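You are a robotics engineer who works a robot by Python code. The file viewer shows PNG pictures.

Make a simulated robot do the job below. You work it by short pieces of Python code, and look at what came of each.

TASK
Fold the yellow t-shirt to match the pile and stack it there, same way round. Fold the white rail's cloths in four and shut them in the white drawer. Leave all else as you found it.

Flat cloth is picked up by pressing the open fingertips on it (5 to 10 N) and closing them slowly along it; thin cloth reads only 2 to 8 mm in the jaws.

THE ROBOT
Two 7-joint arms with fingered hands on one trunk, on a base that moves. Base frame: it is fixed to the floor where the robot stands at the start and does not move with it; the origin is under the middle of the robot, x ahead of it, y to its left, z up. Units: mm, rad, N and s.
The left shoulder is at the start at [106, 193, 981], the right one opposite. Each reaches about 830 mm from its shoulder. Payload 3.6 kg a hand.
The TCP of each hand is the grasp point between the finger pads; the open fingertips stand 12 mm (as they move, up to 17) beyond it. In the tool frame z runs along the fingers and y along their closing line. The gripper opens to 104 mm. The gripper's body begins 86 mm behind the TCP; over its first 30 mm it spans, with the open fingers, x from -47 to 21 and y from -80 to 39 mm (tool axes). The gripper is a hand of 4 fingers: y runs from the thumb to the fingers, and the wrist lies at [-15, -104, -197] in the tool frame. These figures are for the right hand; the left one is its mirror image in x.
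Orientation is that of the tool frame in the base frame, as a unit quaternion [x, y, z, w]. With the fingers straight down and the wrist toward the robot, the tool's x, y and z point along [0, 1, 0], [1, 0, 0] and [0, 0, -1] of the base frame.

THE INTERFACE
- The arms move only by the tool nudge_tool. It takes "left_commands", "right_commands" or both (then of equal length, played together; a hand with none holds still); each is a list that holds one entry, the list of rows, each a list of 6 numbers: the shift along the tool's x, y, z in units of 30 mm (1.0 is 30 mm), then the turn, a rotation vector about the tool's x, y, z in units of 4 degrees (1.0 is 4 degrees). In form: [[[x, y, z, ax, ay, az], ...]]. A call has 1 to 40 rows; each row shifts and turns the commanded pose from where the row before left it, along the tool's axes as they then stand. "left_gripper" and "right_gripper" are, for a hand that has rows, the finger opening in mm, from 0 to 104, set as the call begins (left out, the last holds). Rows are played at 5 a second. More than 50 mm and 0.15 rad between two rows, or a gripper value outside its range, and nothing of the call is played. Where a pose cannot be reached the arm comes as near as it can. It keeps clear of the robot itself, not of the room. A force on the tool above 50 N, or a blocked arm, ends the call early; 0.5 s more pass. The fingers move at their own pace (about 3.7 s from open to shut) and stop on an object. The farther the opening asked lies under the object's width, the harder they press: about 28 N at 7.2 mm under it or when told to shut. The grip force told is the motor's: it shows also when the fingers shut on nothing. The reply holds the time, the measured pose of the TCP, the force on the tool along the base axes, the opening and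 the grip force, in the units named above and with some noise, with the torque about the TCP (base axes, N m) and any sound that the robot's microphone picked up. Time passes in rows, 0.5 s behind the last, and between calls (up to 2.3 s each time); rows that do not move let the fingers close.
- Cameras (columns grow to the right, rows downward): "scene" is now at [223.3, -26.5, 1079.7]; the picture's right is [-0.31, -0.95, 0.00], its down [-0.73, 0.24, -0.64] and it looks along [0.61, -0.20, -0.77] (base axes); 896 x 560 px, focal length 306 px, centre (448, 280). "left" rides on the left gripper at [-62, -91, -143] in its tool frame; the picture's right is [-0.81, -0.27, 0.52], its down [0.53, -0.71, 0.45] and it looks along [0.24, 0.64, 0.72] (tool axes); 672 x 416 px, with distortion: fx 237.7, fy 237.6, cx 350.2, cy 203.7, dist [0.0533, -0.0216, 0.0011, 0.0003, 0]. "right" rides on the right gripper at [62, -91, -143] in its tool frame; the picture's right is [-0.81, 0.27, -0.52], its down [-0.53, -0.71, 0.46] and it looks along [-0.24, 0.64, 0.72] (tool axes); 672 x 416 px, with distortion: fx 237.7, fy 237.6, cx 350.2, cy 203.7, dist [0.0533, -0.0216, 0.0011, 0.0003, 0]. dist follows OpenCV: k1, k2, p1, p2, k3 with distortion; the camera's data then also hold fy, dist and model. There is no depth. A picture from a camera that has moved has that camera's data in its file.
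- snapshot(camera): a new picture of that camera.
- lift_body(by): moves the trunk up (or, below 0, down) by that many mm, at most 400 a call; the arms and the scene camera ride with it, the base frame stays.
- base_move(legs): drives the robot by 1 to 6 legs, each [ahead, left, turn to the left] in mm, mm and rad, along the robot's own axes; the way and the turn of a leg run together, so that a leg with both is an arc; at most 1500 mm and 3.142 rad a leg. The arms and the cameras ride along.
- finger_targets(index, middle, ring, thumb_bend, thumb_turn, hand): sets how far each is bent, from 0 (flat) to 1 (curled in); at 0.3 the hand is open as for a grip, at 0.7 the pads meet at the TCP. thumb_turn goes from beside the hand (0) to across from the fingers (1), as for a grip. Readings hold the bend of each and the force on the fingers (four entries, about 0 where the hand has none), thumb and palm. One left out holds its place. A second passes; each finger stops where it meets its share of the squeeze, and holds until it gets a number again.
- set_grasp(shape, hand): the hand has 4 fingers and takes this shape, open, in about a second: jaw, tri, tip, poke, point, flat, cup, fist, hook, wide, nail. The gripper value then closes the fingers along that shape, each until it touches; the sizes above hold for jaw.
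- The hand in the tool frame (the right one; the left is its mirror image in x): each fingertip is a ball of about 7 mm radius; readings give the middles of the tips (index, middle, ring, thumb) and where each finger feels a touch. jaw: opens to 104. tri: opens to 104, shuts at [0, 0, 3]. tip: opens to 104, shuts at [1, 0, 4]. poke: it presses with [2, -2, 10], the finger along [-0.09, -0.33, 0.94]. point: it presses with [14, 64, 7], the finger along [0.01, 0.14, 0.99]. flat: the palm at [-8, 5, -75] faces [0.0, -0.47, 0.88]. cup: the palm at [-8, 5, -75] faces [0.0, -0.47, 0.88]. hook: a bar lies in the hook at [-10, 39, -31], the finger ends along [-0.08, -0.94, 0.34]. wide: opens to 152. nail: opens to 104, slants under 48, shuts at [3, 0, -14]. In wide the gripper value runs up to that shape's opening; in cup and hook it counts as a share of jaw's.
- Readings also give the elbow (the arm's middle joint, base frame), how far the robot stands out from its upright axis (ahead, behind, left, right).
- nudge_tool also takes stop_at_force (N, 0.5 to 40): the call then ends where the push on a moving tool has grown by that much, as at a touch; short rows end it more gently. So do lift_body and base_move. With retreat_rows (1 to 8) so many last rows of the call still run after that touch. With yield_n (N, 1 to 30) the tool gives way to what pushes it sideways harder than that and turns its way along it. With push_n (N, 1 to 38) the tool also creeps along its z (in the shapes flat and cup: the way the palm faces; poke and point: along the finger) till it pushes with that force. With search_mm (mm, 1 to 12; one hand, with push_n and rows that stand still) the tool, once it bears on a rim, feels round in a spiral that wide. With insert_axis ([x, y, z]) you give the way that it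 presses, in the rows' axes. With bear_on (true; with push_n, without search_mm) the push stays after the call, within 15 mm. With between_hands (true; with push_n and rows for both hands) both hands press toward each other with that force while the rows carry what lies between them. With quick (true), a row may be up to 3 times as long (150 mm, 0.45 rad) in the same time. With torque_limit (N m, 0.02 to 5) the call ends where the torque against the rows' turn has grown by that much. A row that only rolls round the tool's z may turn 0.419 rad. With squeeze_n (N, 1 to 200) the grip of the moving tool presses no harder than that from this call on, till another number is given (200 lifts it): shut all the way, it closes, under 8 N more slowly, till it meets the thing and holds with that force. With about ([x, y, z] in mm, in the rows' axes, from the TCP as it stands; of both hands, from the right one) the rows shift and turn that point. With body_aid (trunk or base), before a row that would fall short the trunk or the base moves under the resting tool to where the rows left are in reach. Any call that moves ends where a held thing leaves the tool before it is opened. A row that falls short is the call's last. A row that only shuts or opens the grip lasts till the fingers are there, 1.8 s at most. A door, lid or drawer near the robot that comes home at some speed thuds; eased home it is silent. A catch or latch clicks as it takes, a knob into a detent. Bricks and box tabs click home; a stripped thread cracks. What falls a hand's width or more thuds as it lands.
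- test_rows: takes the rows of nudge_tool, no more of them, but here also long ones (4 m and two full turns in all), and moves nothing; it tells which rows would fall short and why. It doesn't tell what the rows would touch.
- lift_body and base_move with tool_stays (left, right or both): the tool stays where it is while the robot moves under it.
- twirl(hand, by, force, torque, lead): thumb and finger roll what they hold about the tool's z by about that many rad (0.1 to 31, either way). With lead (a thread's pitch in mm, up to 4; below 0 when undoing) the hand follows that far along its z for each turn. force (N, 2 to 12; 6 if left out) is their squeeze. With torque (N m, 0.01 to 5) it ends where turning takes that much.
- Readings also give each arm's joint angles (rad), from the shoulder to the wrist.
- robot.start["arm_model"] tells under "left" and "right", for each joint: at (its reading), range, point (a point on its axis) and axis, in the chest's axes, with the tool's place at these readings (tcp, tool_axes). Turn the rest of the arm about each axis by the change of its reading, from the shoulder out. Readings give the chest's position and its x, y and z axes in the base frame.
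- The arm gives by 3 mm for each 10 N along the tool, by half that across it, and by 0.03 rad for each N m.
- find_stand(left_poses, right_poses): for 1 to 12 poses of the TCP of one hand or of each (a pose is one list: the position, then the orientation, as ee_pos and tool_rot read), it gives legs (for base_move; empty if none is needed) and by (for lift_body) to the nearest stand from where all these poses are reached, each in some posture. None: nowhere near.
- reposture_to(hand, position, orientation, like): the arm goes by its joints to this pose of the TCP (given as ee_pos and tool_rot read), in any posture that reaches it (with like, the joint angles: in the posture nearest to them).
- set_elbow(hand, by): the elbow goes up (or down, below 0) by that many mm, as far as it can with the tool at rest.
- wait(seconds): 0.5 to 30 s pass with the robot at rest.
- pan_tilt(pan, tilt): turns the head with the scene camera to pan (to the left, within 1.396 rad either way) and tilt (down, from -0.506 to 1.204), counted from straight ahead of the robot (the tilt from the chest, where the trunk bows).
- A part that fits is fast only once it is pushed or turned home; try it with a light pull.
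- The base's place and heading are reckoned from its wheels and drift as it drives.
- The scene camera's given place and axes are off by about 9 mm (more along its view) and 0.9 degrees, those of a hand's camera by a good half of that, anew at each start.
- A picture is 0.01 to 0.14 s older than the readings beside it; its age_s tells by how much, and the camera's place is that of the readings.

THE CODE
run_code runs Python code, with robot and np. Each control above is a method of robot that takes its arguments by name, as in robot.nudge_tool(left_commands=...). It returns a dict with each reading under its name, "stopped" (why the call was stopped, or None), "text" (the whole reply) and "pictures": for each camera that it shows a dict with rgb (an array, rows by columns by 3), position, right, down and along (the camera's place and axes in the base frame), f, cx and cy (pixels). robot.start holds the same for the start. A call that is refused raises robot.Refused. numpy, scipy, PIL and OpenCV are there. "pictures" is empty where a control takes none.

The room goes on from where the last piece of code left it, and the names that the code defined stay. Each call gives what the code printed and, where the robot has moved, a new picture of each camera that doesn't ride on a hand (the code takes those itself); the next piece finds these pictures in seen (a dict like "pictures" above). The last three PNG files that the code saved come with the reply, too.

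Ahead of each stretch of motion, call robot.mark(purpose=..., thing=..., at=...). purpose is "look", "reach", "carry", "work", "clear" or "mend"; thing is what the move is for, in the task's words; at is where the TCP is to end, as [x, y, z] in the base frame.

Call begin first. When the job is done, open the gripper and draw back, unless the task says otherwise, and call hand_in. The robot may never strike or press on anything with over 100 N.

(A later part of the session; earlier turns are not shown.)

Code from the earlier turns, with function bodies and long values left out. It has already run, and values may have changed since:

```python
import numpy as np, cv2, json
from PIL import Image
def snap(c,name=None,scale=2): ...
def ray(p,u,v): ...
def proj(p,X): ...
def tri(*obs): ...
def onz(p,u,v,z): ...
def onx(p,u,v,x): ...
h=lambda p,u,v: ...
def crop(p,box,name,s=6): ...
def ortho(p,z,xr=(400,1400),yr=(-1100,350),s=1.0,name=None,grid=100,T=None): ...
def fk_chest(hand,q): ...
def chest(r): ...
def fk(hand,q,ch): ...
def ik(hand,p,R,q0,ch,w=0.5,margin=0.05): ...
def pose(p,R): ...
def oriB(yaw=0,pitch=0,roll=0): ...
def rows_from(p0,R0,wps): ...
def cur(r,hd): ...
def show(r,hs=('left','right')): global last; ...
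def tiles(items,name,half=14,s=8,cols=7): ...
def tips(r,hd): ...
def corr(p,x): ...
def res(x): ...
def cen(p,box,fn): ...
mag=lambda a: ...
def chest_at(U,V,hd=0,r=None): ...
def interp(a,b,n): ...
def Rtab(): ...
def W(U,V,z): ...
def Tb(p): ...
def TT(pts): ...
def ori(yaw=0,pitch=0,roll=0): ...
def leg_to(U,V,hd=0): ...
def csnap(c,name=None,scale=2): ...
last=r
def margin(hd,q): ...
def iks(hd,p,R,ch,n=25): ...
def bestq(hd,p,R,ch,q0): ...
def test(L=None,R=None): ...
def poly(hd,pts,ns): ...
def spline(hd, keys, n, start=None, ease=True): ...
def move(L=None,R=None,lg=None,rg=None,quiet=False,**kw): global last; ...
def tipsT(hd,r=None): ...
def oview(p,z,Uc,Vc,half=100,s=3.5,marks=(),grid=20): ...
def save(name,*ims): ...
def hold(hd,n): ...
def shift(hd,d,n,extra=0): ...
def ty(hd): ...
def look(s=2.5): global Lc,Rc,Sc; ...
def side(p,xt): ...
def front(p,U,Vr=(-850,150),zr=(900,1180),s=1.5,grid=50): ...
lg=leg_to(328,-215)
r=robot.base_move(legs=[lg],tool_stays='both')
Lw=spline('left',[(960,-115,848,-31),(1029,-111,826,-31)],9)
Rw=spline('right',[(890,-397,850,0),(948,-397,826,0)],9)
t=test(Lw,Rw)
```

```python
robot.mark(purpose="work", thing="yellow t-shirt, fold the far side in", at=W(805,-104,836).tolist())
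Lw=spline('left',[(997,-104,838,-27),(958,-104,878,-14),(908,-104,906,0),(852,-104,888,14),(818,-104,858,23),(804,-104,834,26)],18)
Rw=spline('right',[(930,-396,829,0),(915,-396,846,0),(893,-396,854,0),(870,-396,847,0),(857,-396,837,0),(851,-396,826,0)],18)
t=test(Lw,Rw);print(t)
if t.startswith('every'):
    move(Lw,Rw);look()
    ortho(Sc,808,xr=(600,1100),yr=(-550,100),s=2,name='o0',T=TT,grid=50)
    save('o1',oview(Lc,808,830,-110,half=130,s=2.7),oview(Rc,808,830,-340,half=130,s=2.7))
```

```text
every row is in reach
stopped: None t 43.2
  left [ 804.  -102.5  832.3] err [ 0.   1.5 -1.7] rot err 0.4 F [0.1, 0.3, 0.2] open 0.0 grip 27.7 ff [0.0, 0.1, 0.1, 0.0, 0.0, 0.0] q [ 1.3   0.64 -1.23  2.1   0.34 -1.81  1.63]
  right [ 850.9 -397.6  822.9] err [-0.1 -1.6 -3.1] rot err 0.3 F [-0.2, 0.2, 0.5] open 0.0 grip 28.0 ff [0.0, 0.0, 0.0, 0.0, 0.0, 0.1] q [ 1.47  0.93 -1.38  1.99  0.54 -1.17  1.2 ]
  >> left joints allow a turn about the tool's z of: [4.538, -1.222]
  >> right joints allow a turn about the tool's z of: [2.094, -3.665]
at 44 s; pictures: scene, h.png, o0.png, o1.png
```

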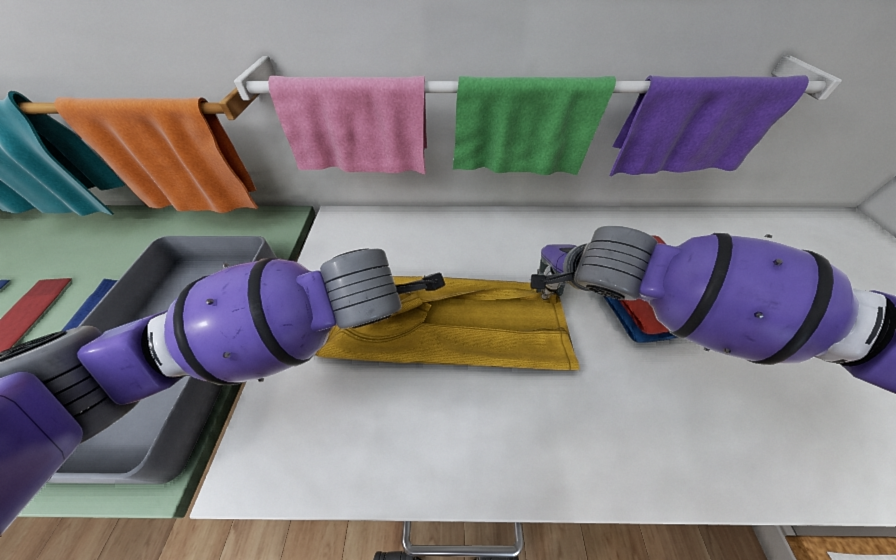

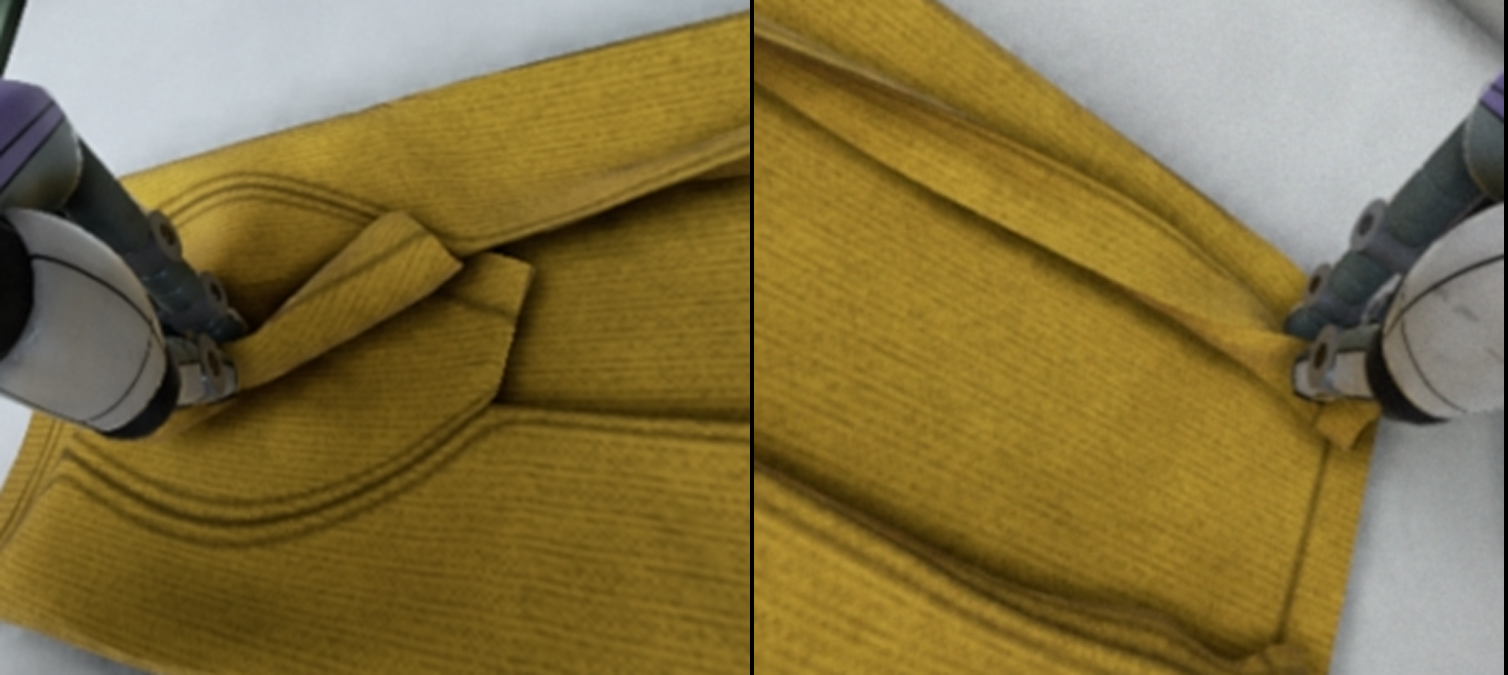

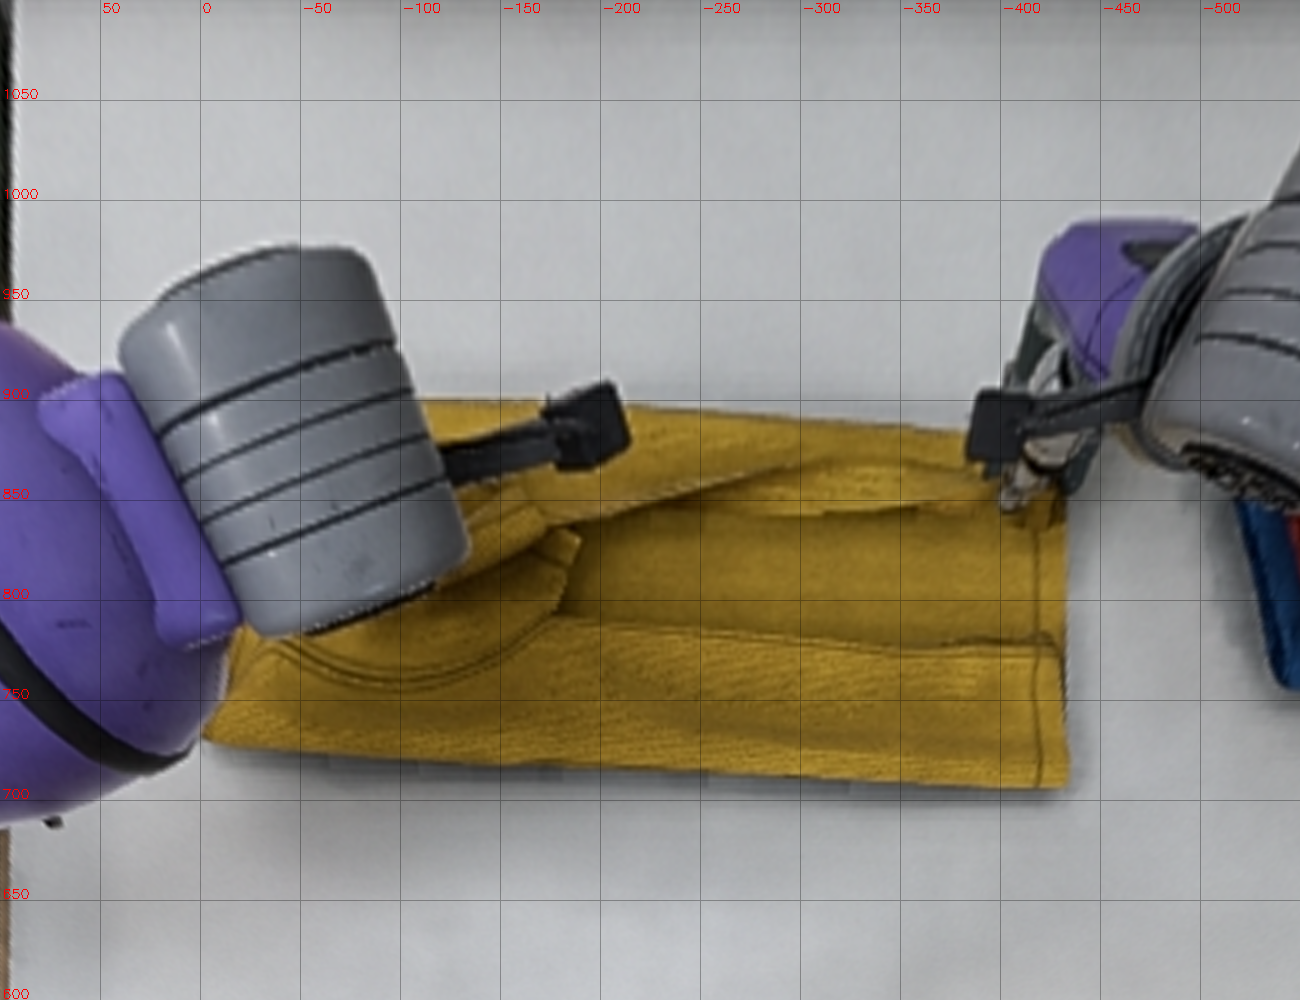

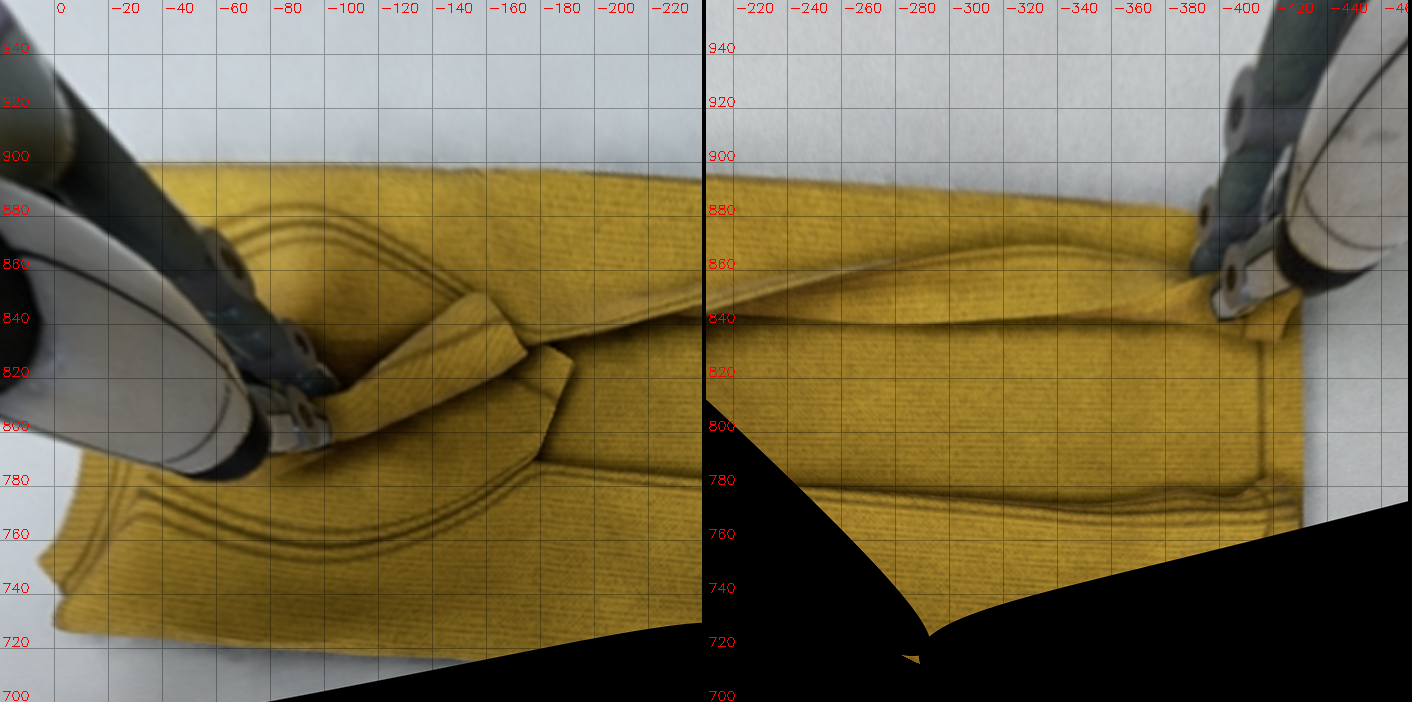

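```python
robot.mark(purpose="clear", thing="yellow t-shirt, far side", at=W(740,-150,890).tolist())
Lw=spline('left',[(790,-109,833,26)],4,ease=False);Lw+=spline('left',[(758,-124,836,26),(740,-138,858,20),(738,-170,895,5)],8,start=Lw[-1])
Rw=spline('right',[(835,-397,825,0)],4,ease=False);Rw+=spline('right',[(803,-397,829,0),(788,-402,852,5),(795,-425,890,20)],8,start=Rw[-1])
t=test(Lw,Rw);print(t)
if t.startswith('every'):
    move(Lw,Rw,lg=32,rg=32);look()
    ortho(Sc,808,xr=(600,1100),yr=(-550,100),s=2,name='o0',T=TT,grid=50)
    save('o1',oview(Lc,808,810,-110,half=160,s=2.2),oview(Rc,808,810,-340,half=160,s=2.2))
```

```text
every row is in reach
stopped: None t 46.8
  left [ 737.9 -169.6  895.3] err [-0.1  0.4  0.3] rot err 0.3 F [0.0, 0.3, 0.0] open 31.7 grip 0.1 ff [0.0, 0.0, 0.0, 0.1, 0.1, 0.0] q [ 1.39  0.55 -1.27  2.37  0.43 -1.95  1.5 ]
  right [ 794.9 -424.6  889.7] err [-0.1  0.4 -0.3] rot err 0.3 F [-0.3, 0.1, -0.1] open 32.2 grip 0.1 ff [0.1, 0.0, 0.1, 0.1, 0.0, 0.0] q [ 1.54  1.24 -1.32  2.23  0.85 -0.99  0.79]
  >> left joints allow a turn about the tool's z of: [4.712, -1.047]
  >> right joints allow a turn about the tool's z of: [2.094, -3.665]
at 47 s; pictures: scene, h.png, o0.png, o1.png
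```

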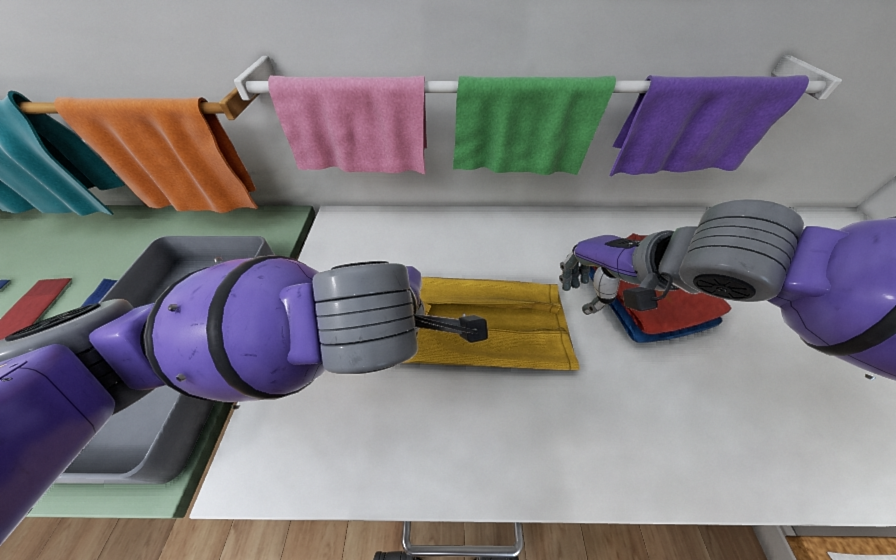

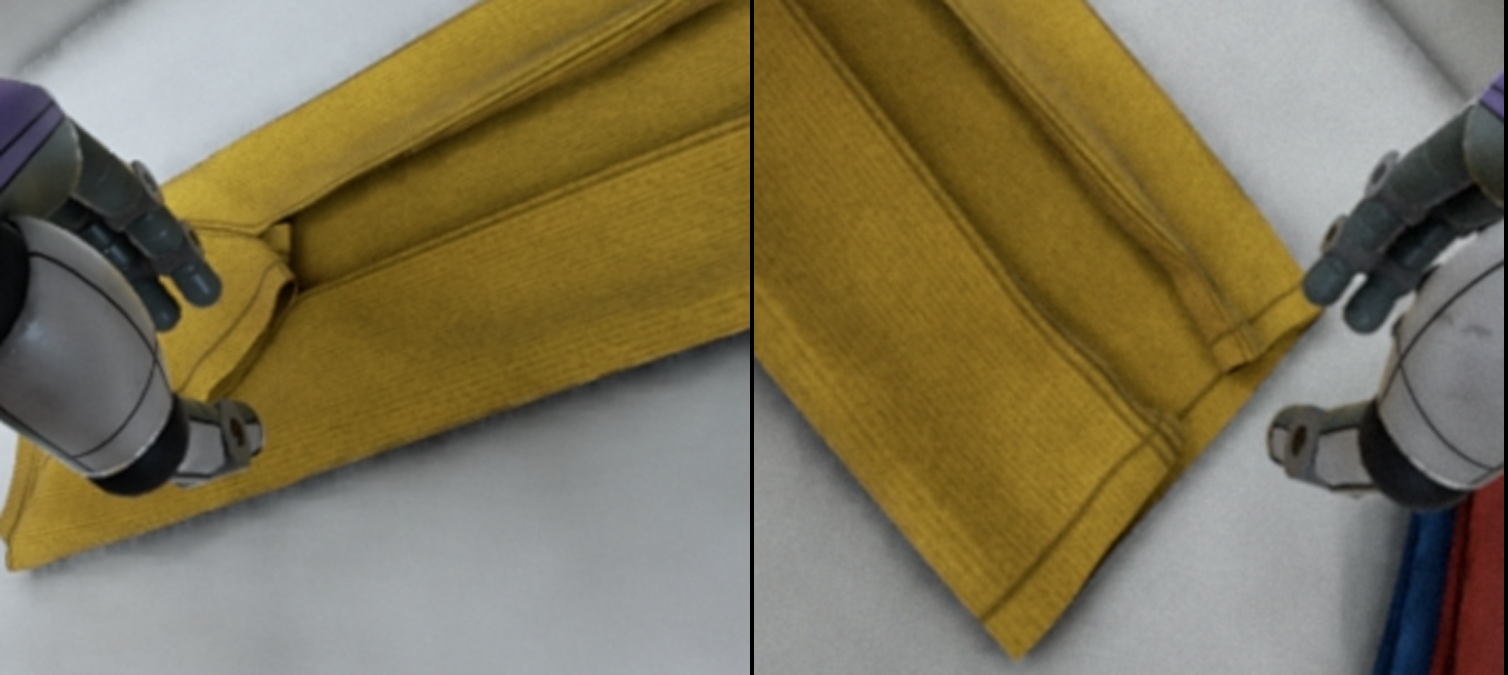

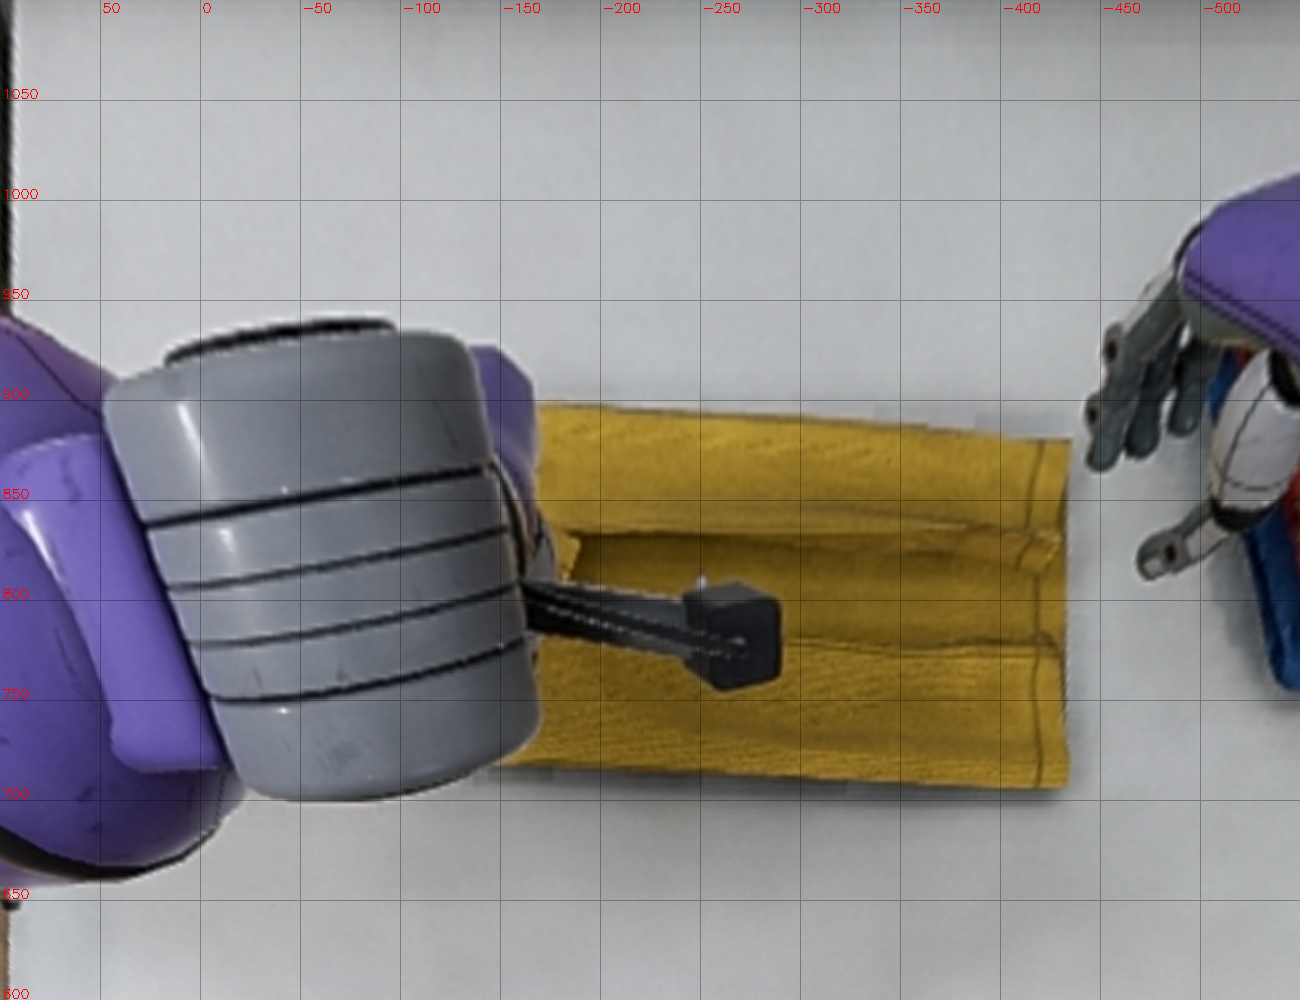

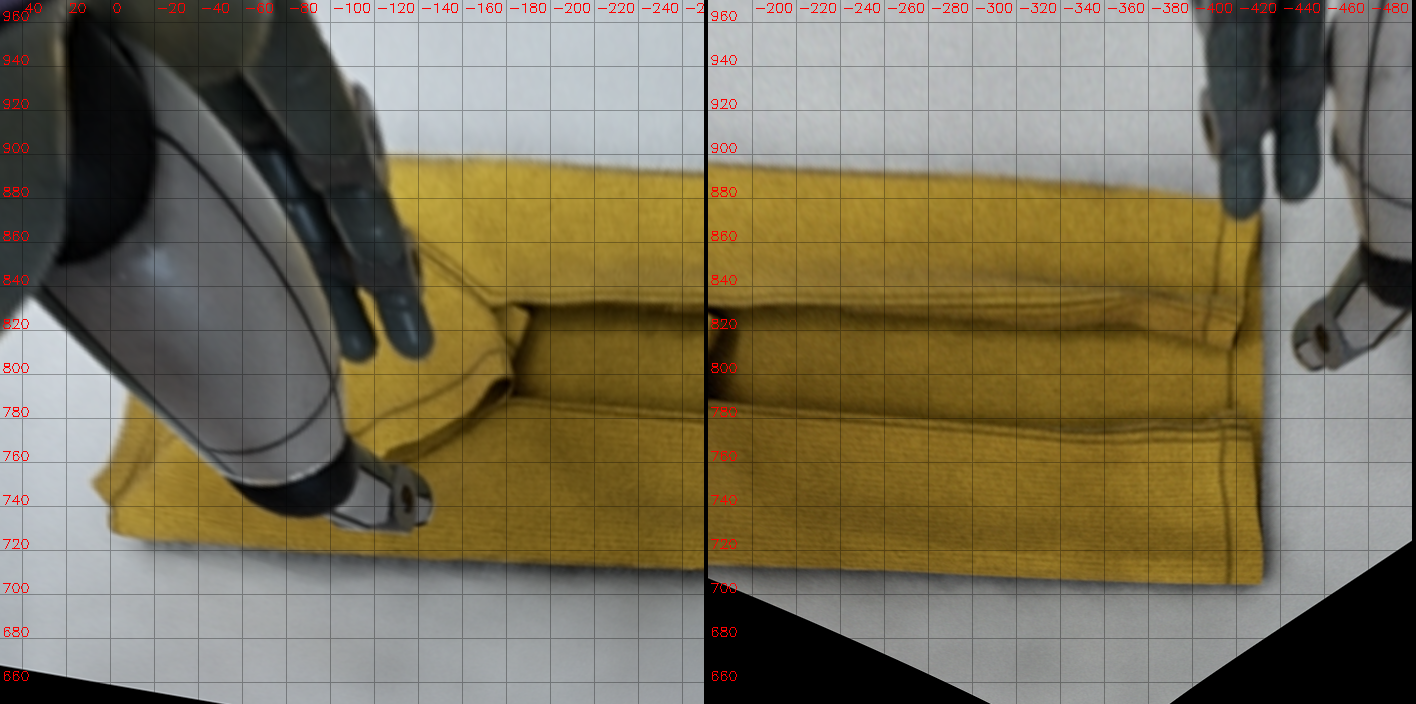

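```python
def chain(hd,segs):
    w=[];st=None
    for keys,n in segs:
        x=spline(hd,keys,n,start=st);w+=x;st=x[-1]
    return w
for yl,yr in [(-90,90),(-80,80)]:
    Lw=chain('left',[([(725,-300,890,-50),(728,-416,835,-90)],16),([(728,-402,813,-90)],2),([(730,-370,885,-90),(738,-220,970,-90),(746,-80,900,yl),(748,-40,836,yl)],20)])
    Rw=chain('right',[([(835,-425,885,60),(848,-416,835,90)],16),([(848,-398,813,90)],2),([(850,-370,885,90),(858,-220,970,90),(866,-80,900,yr),(868,-40,836,yr)],20)])
    print(test(Lw,Rw))
```

```text
every row is in reach
every row is in reach
at 47 s; pictures: scene
```

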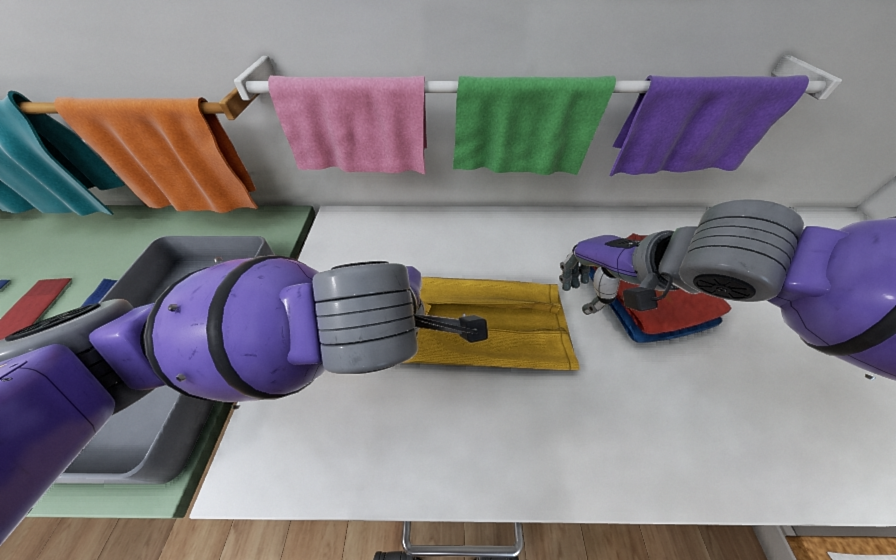

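```python
robot.mark(purpose="reach", thing="yellow t-shirt, hem corners", at=W(728,-413,835).tolist())
Lw=spline('left',[(725,-300,890,-50),(728,-413,835,-90)],15)
Rw=spline('right',[(835,-423,885,60),(848,-413,835,90)],15)
move(Lw,Rw,lg=36,rg=36);look()
print(tipsT('left'),tipsT('right'))
save('o0',oview(Lc,805,740,-400,marks=tipsT('left')),oview(Rc,805,820,-400,marks=tipsT('right')))
```

```text
stopped: None t 50.3
  left [ 728.  -413.6  835.7] err [ 0.  -0.6  0.7] rot err 0.6 F [-0.2, 0.1, 0.2] open 34.7 grip 0.1 ff [0.0, 0.0, 0.0, 0.0, 0.0, 0.0] q [ 1.58  0.1  -1.49  1.58  1.19 -0.95 -0.14]
  right [ 847.2 -412.4  835.1] err [-0.8  0.6  0.1] rot err 0.4 F [-0.1, 0.1, -0.1] open 35.4 grip 0.1 ff [0.0, 0.0, 0.0, 0.0, 0.0, 0.0] q [ 1.6   0.88 -1.34  1.42  1.93 -1.13 -1.24]
  >> left joints allow a turn about the tool's z of: [1.222, -1.92]
  >> right joints allow a turn about the tool's z of: [1.222, -2.094]
[[ 721.9 -439.   831.8]
 [ 739.2 -438.9  831.8]
 [ 754.4 -439.9  835.5]
 [ 727.9 -387.6  832. ]] [[ 841.1 -387.9  831. ]
 [ 858.4 -387.1  831.3]
 [ 874.9 -387.6  835.7]
 [ 846.6 -439.   831.9]]
at 50 s; pictures: scene, h.png, o0.png
```

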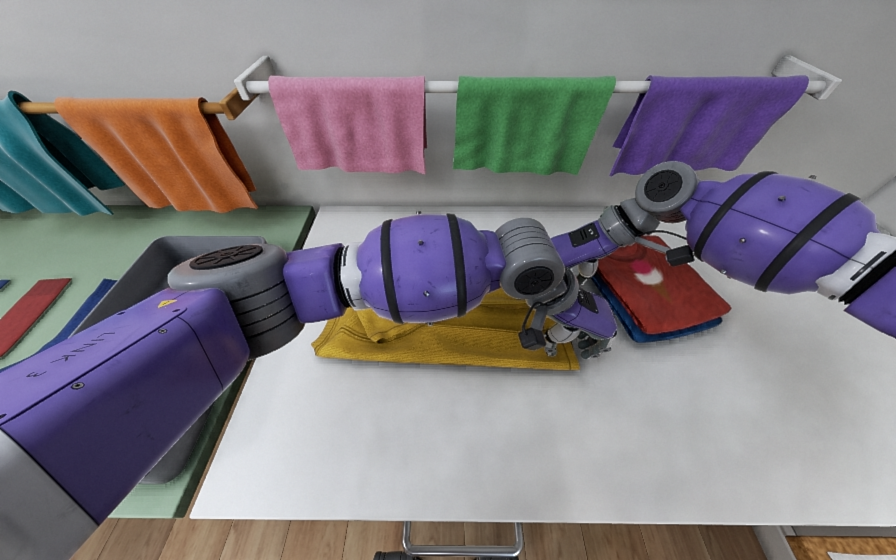

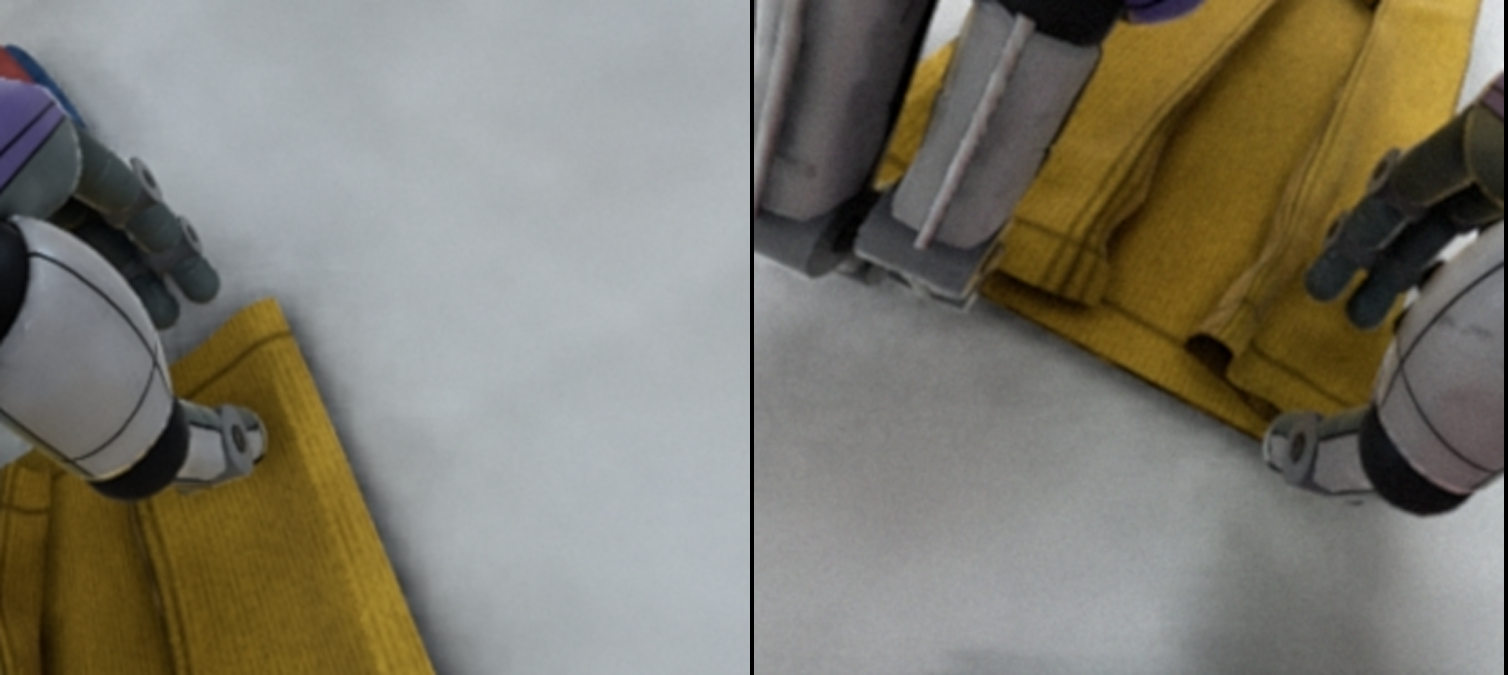

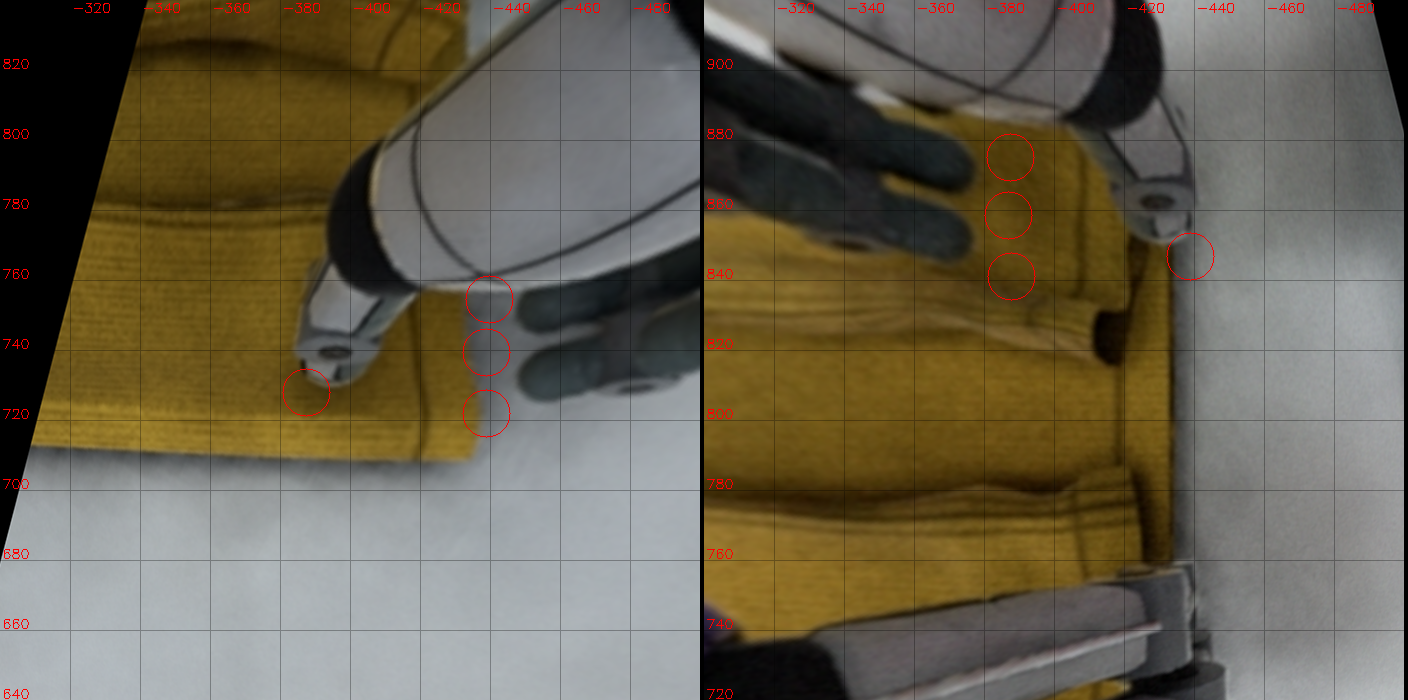

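```python
def dT(U,V,z): return Rtab()@np.array([U,V,z],float)
move(shift('left',dT(0,0,-14),3,6),shift('right',dT(4,0,-14),3,6),push_n=7)
if last['stopped'] is None:
    move(shift('left',dT(0,16,0),6,4),shift('right',dT(0,19,0),6,4),lg=0,rg=0,push_n=7)
    look()
    print(tipsT('left'),tipsT('right'))
```

```text
stopped: None t 52.4
  left [ 727.7 -414.1  814.6] err [-0.3 -0.5 -7.1] rot err 0.5 F [-0.1, 2.0, 8.1] open 35.6 grip 0.0 ff [0.0, 0.0, 0.0, 0.1, 0.0, 0.0] q [ 1.54  0.09 -1.51  1.54  1.17 -0.92 -0.16]
  right [ 851.1 -411.7  814.9] err [-0.1  0.7 -6.2] rot err 0.4 F [-0.6, -1.1, 5.9] open 36.1 grip 0.0 ff [0.1, 0.0, 0.0, 0.1, 0.0, 0.0] q [ 1.56  0.85 -1.33  1.36  1.93 -1.12 -1.29]
  >> left joints allow a turn about the tool's z of: [1.222, -2.094]
  >> right joints allow a turn about the tool's z of: [1.222, -1.92]
stopped: None t 54.8
  left [ 727.7 -398.2  815.2] err [ 0.  -0.1  0.6] rot err 0.2 F [0.0, 1.4, 6.3] open 0.0 grip 27.5 ff [0.0, 0.0, 0.1, 0.0, 0.0, 0.1] q [ 1.54  0.14 -1.5   1.6   1.17 -0.92 -0.17]
  right [ 851.8 -392.9  815.5] err [ 0.7 -0.2  0.6] rot err 0.2 F [-0.7, -0.9, 6.5] open 0.0 grip 27.9 ff [0.1, 0.0, 0.1, 0.0, 0.0, 0.1] q [ 1.56  0.82 -1.33  1.38  1.9  -1.1  -1.23]
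  >> left joints allow a turn about the tool's z of: [1.396, -1.92]
  >> right joints allow a turn about the tool's z of: [1.222, -2.094]
[[ 722.2 -402.6  811. ]
 [ 741.2 -400.9  812.2]
 [ 755.9 -398.6  814.6]
 [ 728.3 -389.1  810.7]] [[ 845.4 -390.2  811.4]
 [ 865.1 -390.4  812. ]
 [ 879.5 -392.9  815.3]
 [ 851.5 -404.5  811.3]]
at 55 s; pictures: scene, h.png
```

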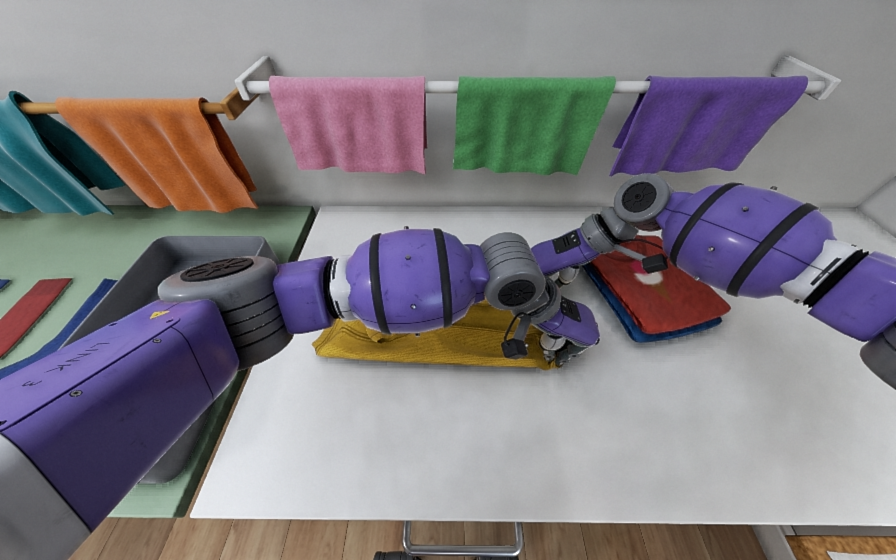

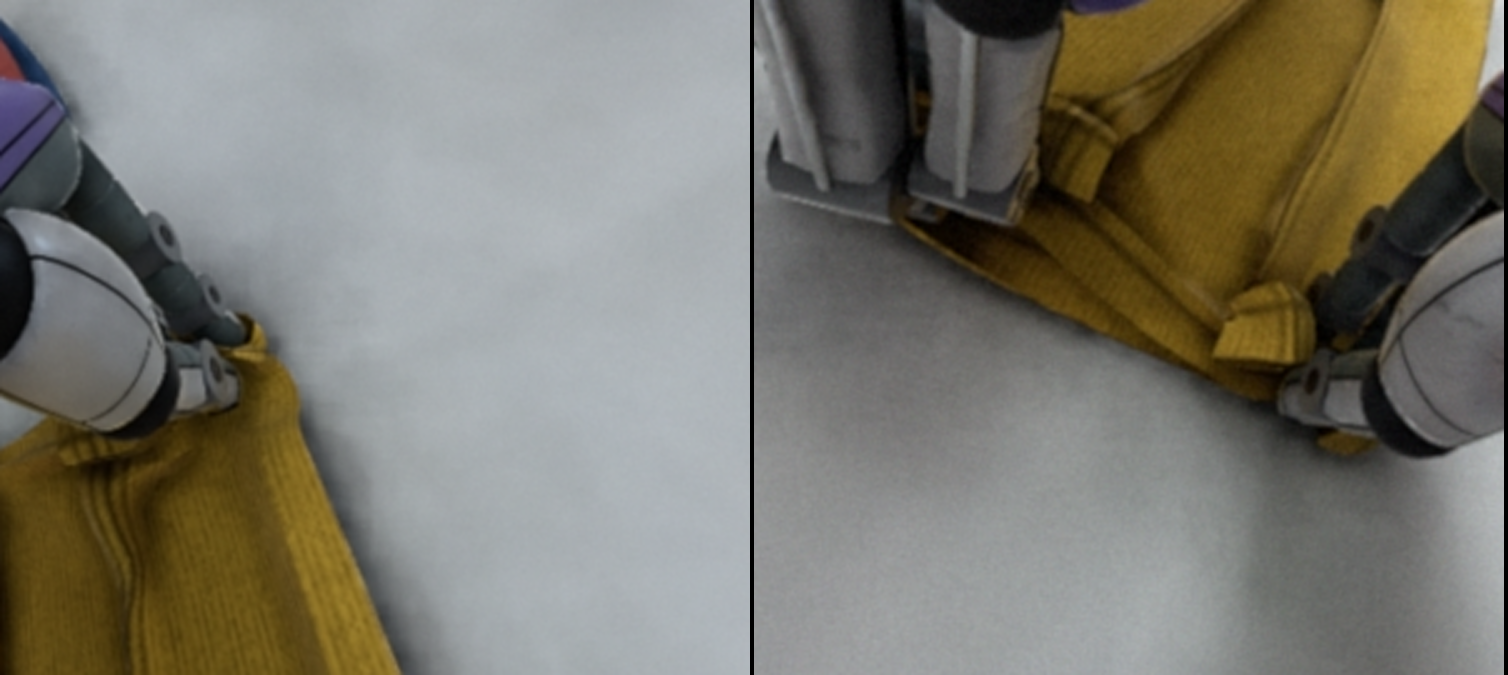

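```python
robot.mark(purpose="work", thing="yellow t-shirt, fold the hem up to the shoulders", at=W(748,-45,838).tolist())
Lw=spline('left',[(729,-385,860,-90),(732,-335,925,-90),(738,-230,972,-90)],12)
Rw=spline('right',[(854,-381,860,90),(857,-332,925,90),(863,-232,972,90)],12)
t=test(Lw,Rw);print(t)
if t.startswith('every'):
    move(Lw,Rw);look()
    Image.fromarray(np.hstack([Lc['rgb'],Rc['rgb']])).save('lr.png')
```

```text
every row is in reach
stopped: None t 57.9
  left [ 738.9 -230.   969. ] err [ 0.9  0.  -3. ] rot err 0.1 F [0.5, 0.1, -0.3] open 0.0 grip 28.5 ff [0.1, 0.0, 0.0, 0.0, 0.0, 0.1] q [ 1.74  0.65 -1.23  2.04  1.56 -1.18 -0.25]
  right [ 863.  -231.4  968.5] err [ 0.   0.6 -3.5] rot err 0.4 F [-1.0, -0.2, -0.3] open 0.0 grip 27.6 ff [0.1, 0.0, 0.0, 0.0, 0.1, 0.0] q [ 1.88  0.53 -1.34  1.49  1.81 -1.19 -0.69]
  >> left joints allow a turn about the tool's z of: [1.571, -2.793]
  >> right joints allow a turn about the tool's z of: [1.222, -1.571]
at 58 s; pictures: scene, h.png, lr.png
```

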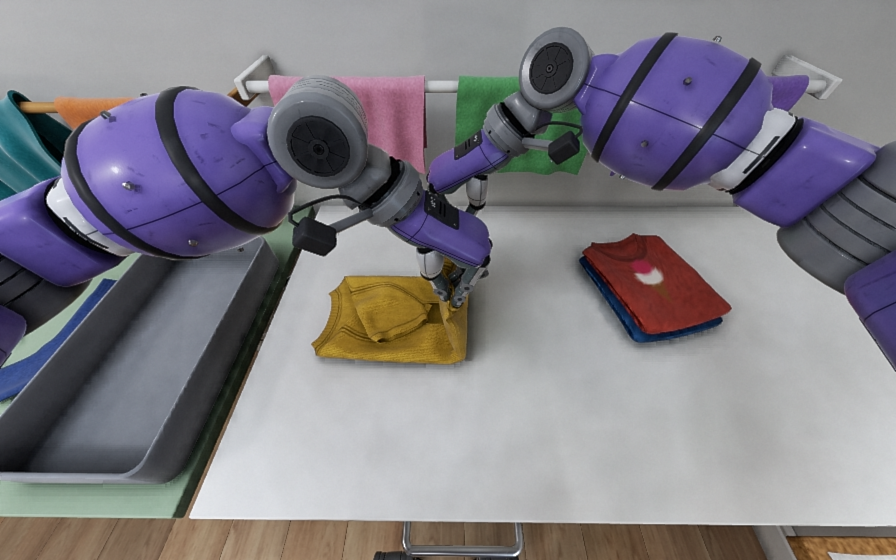

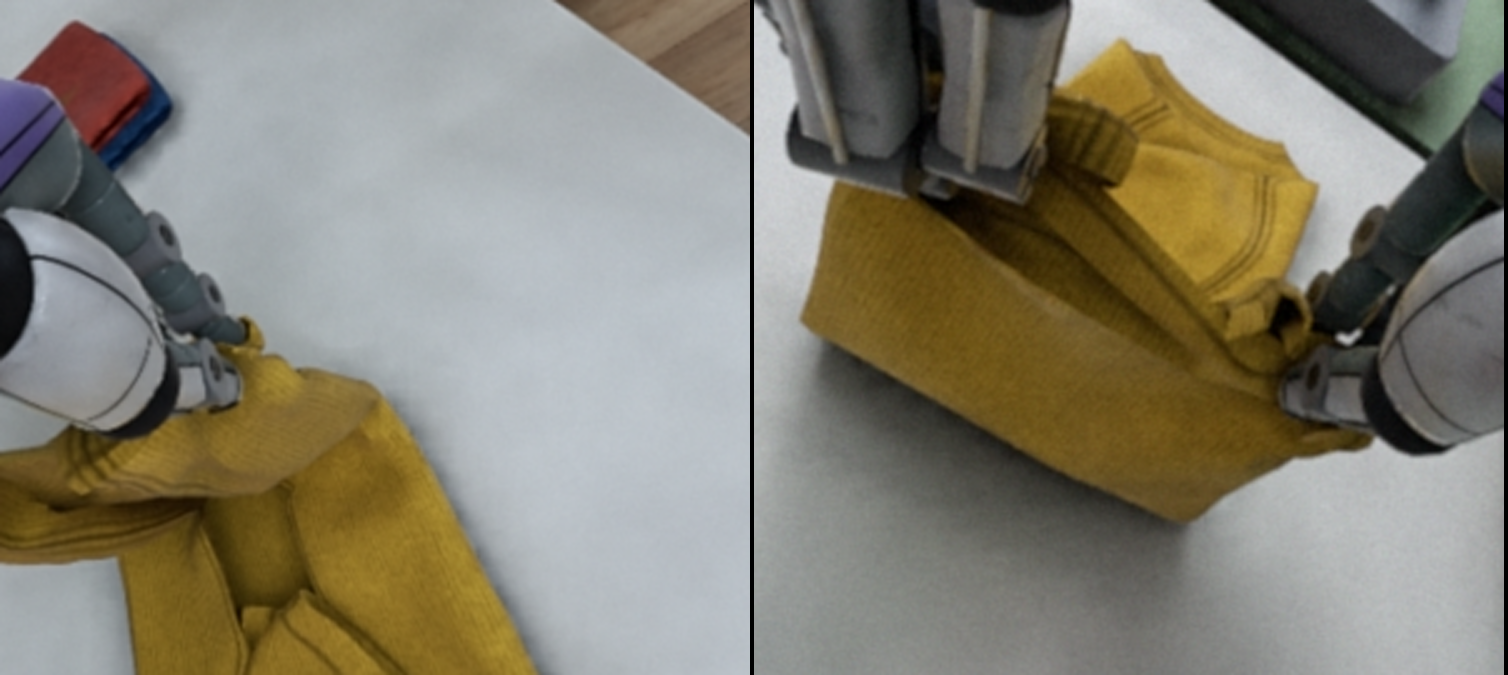

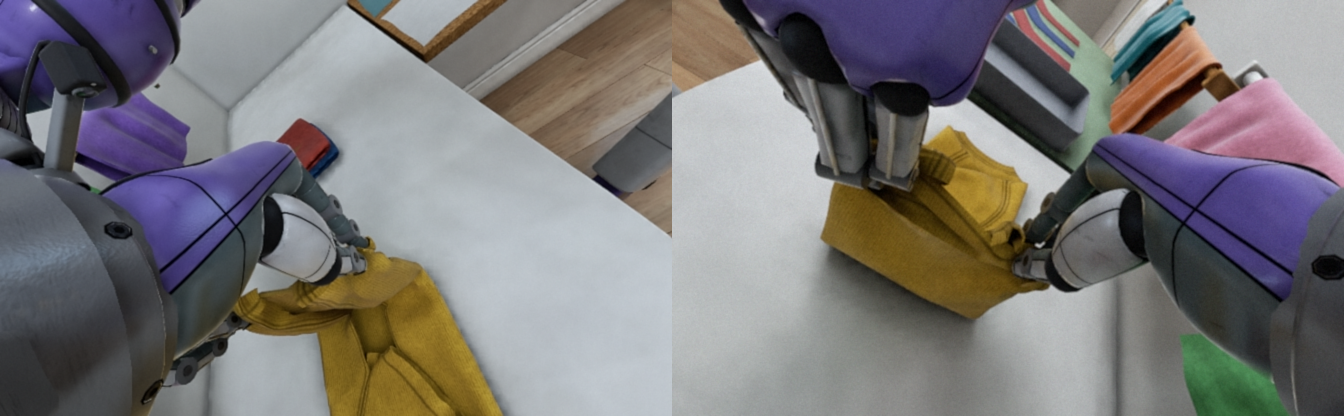

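```python
o_before=ortho(Sc,808,xr=(650,1000),yr=(-300,80),s=2,T=TT,grid=50)
Lw=spline('left',[(744,-130,938,-92),(748,-70,885,-93),(750,-46,840,-93)],12)
Rw=spline('right',[(868,-134,938,88),(872,-75,885,87),(874,-51,840,87)],12)
t=test(Lw,Rw);print(t)
if t.startswith('every'):
    move(Lw,Rw);look()
    save('o0',o_before,ortho(Sc,812,xr=(650,1000),yr=(-300,80),s=2,T=TT,grid=50))
    save('o1',oview(Lc,812,810,-110,half=160,s=2.2),oview(Rc,812,810,-110,half=160,s=2.2))
```

```text
every row is in reach
stopped: None t 61.2
  left [749.  -45.7 839.9] err [-1.   0.3 -0.1] rot err 0.3 F [0.7, 0.1, 0.2] open 0.0 grip 28.4 ff [0.0, 0.0, 0.0, 0.1, 0.0, 0.0] q [ 1.4   1.08 -1.2   1.89  1.77 -1.07 -1.02]
  right [873.  -51.  839.4] err [-1.   0.  -0.6] rot err 0.3 F [-0.7, 0.1, 0.2] open 0.0 grip 27.6 ff [0.0, 0.1, 0.0, 0.0, 0.1, 0.1] q [ 1.71 -0.02 -1.45  0.95  1.62 -0.95 -0.7 ]
  >> left joints allow a turn about the tool's z of: [1.571, -2.269]
  >> right joints allow a turn about the tool's z of: [1.222, -0.349]
at 62 s; pictures: scene, h.png, o0.png, o1.png
```

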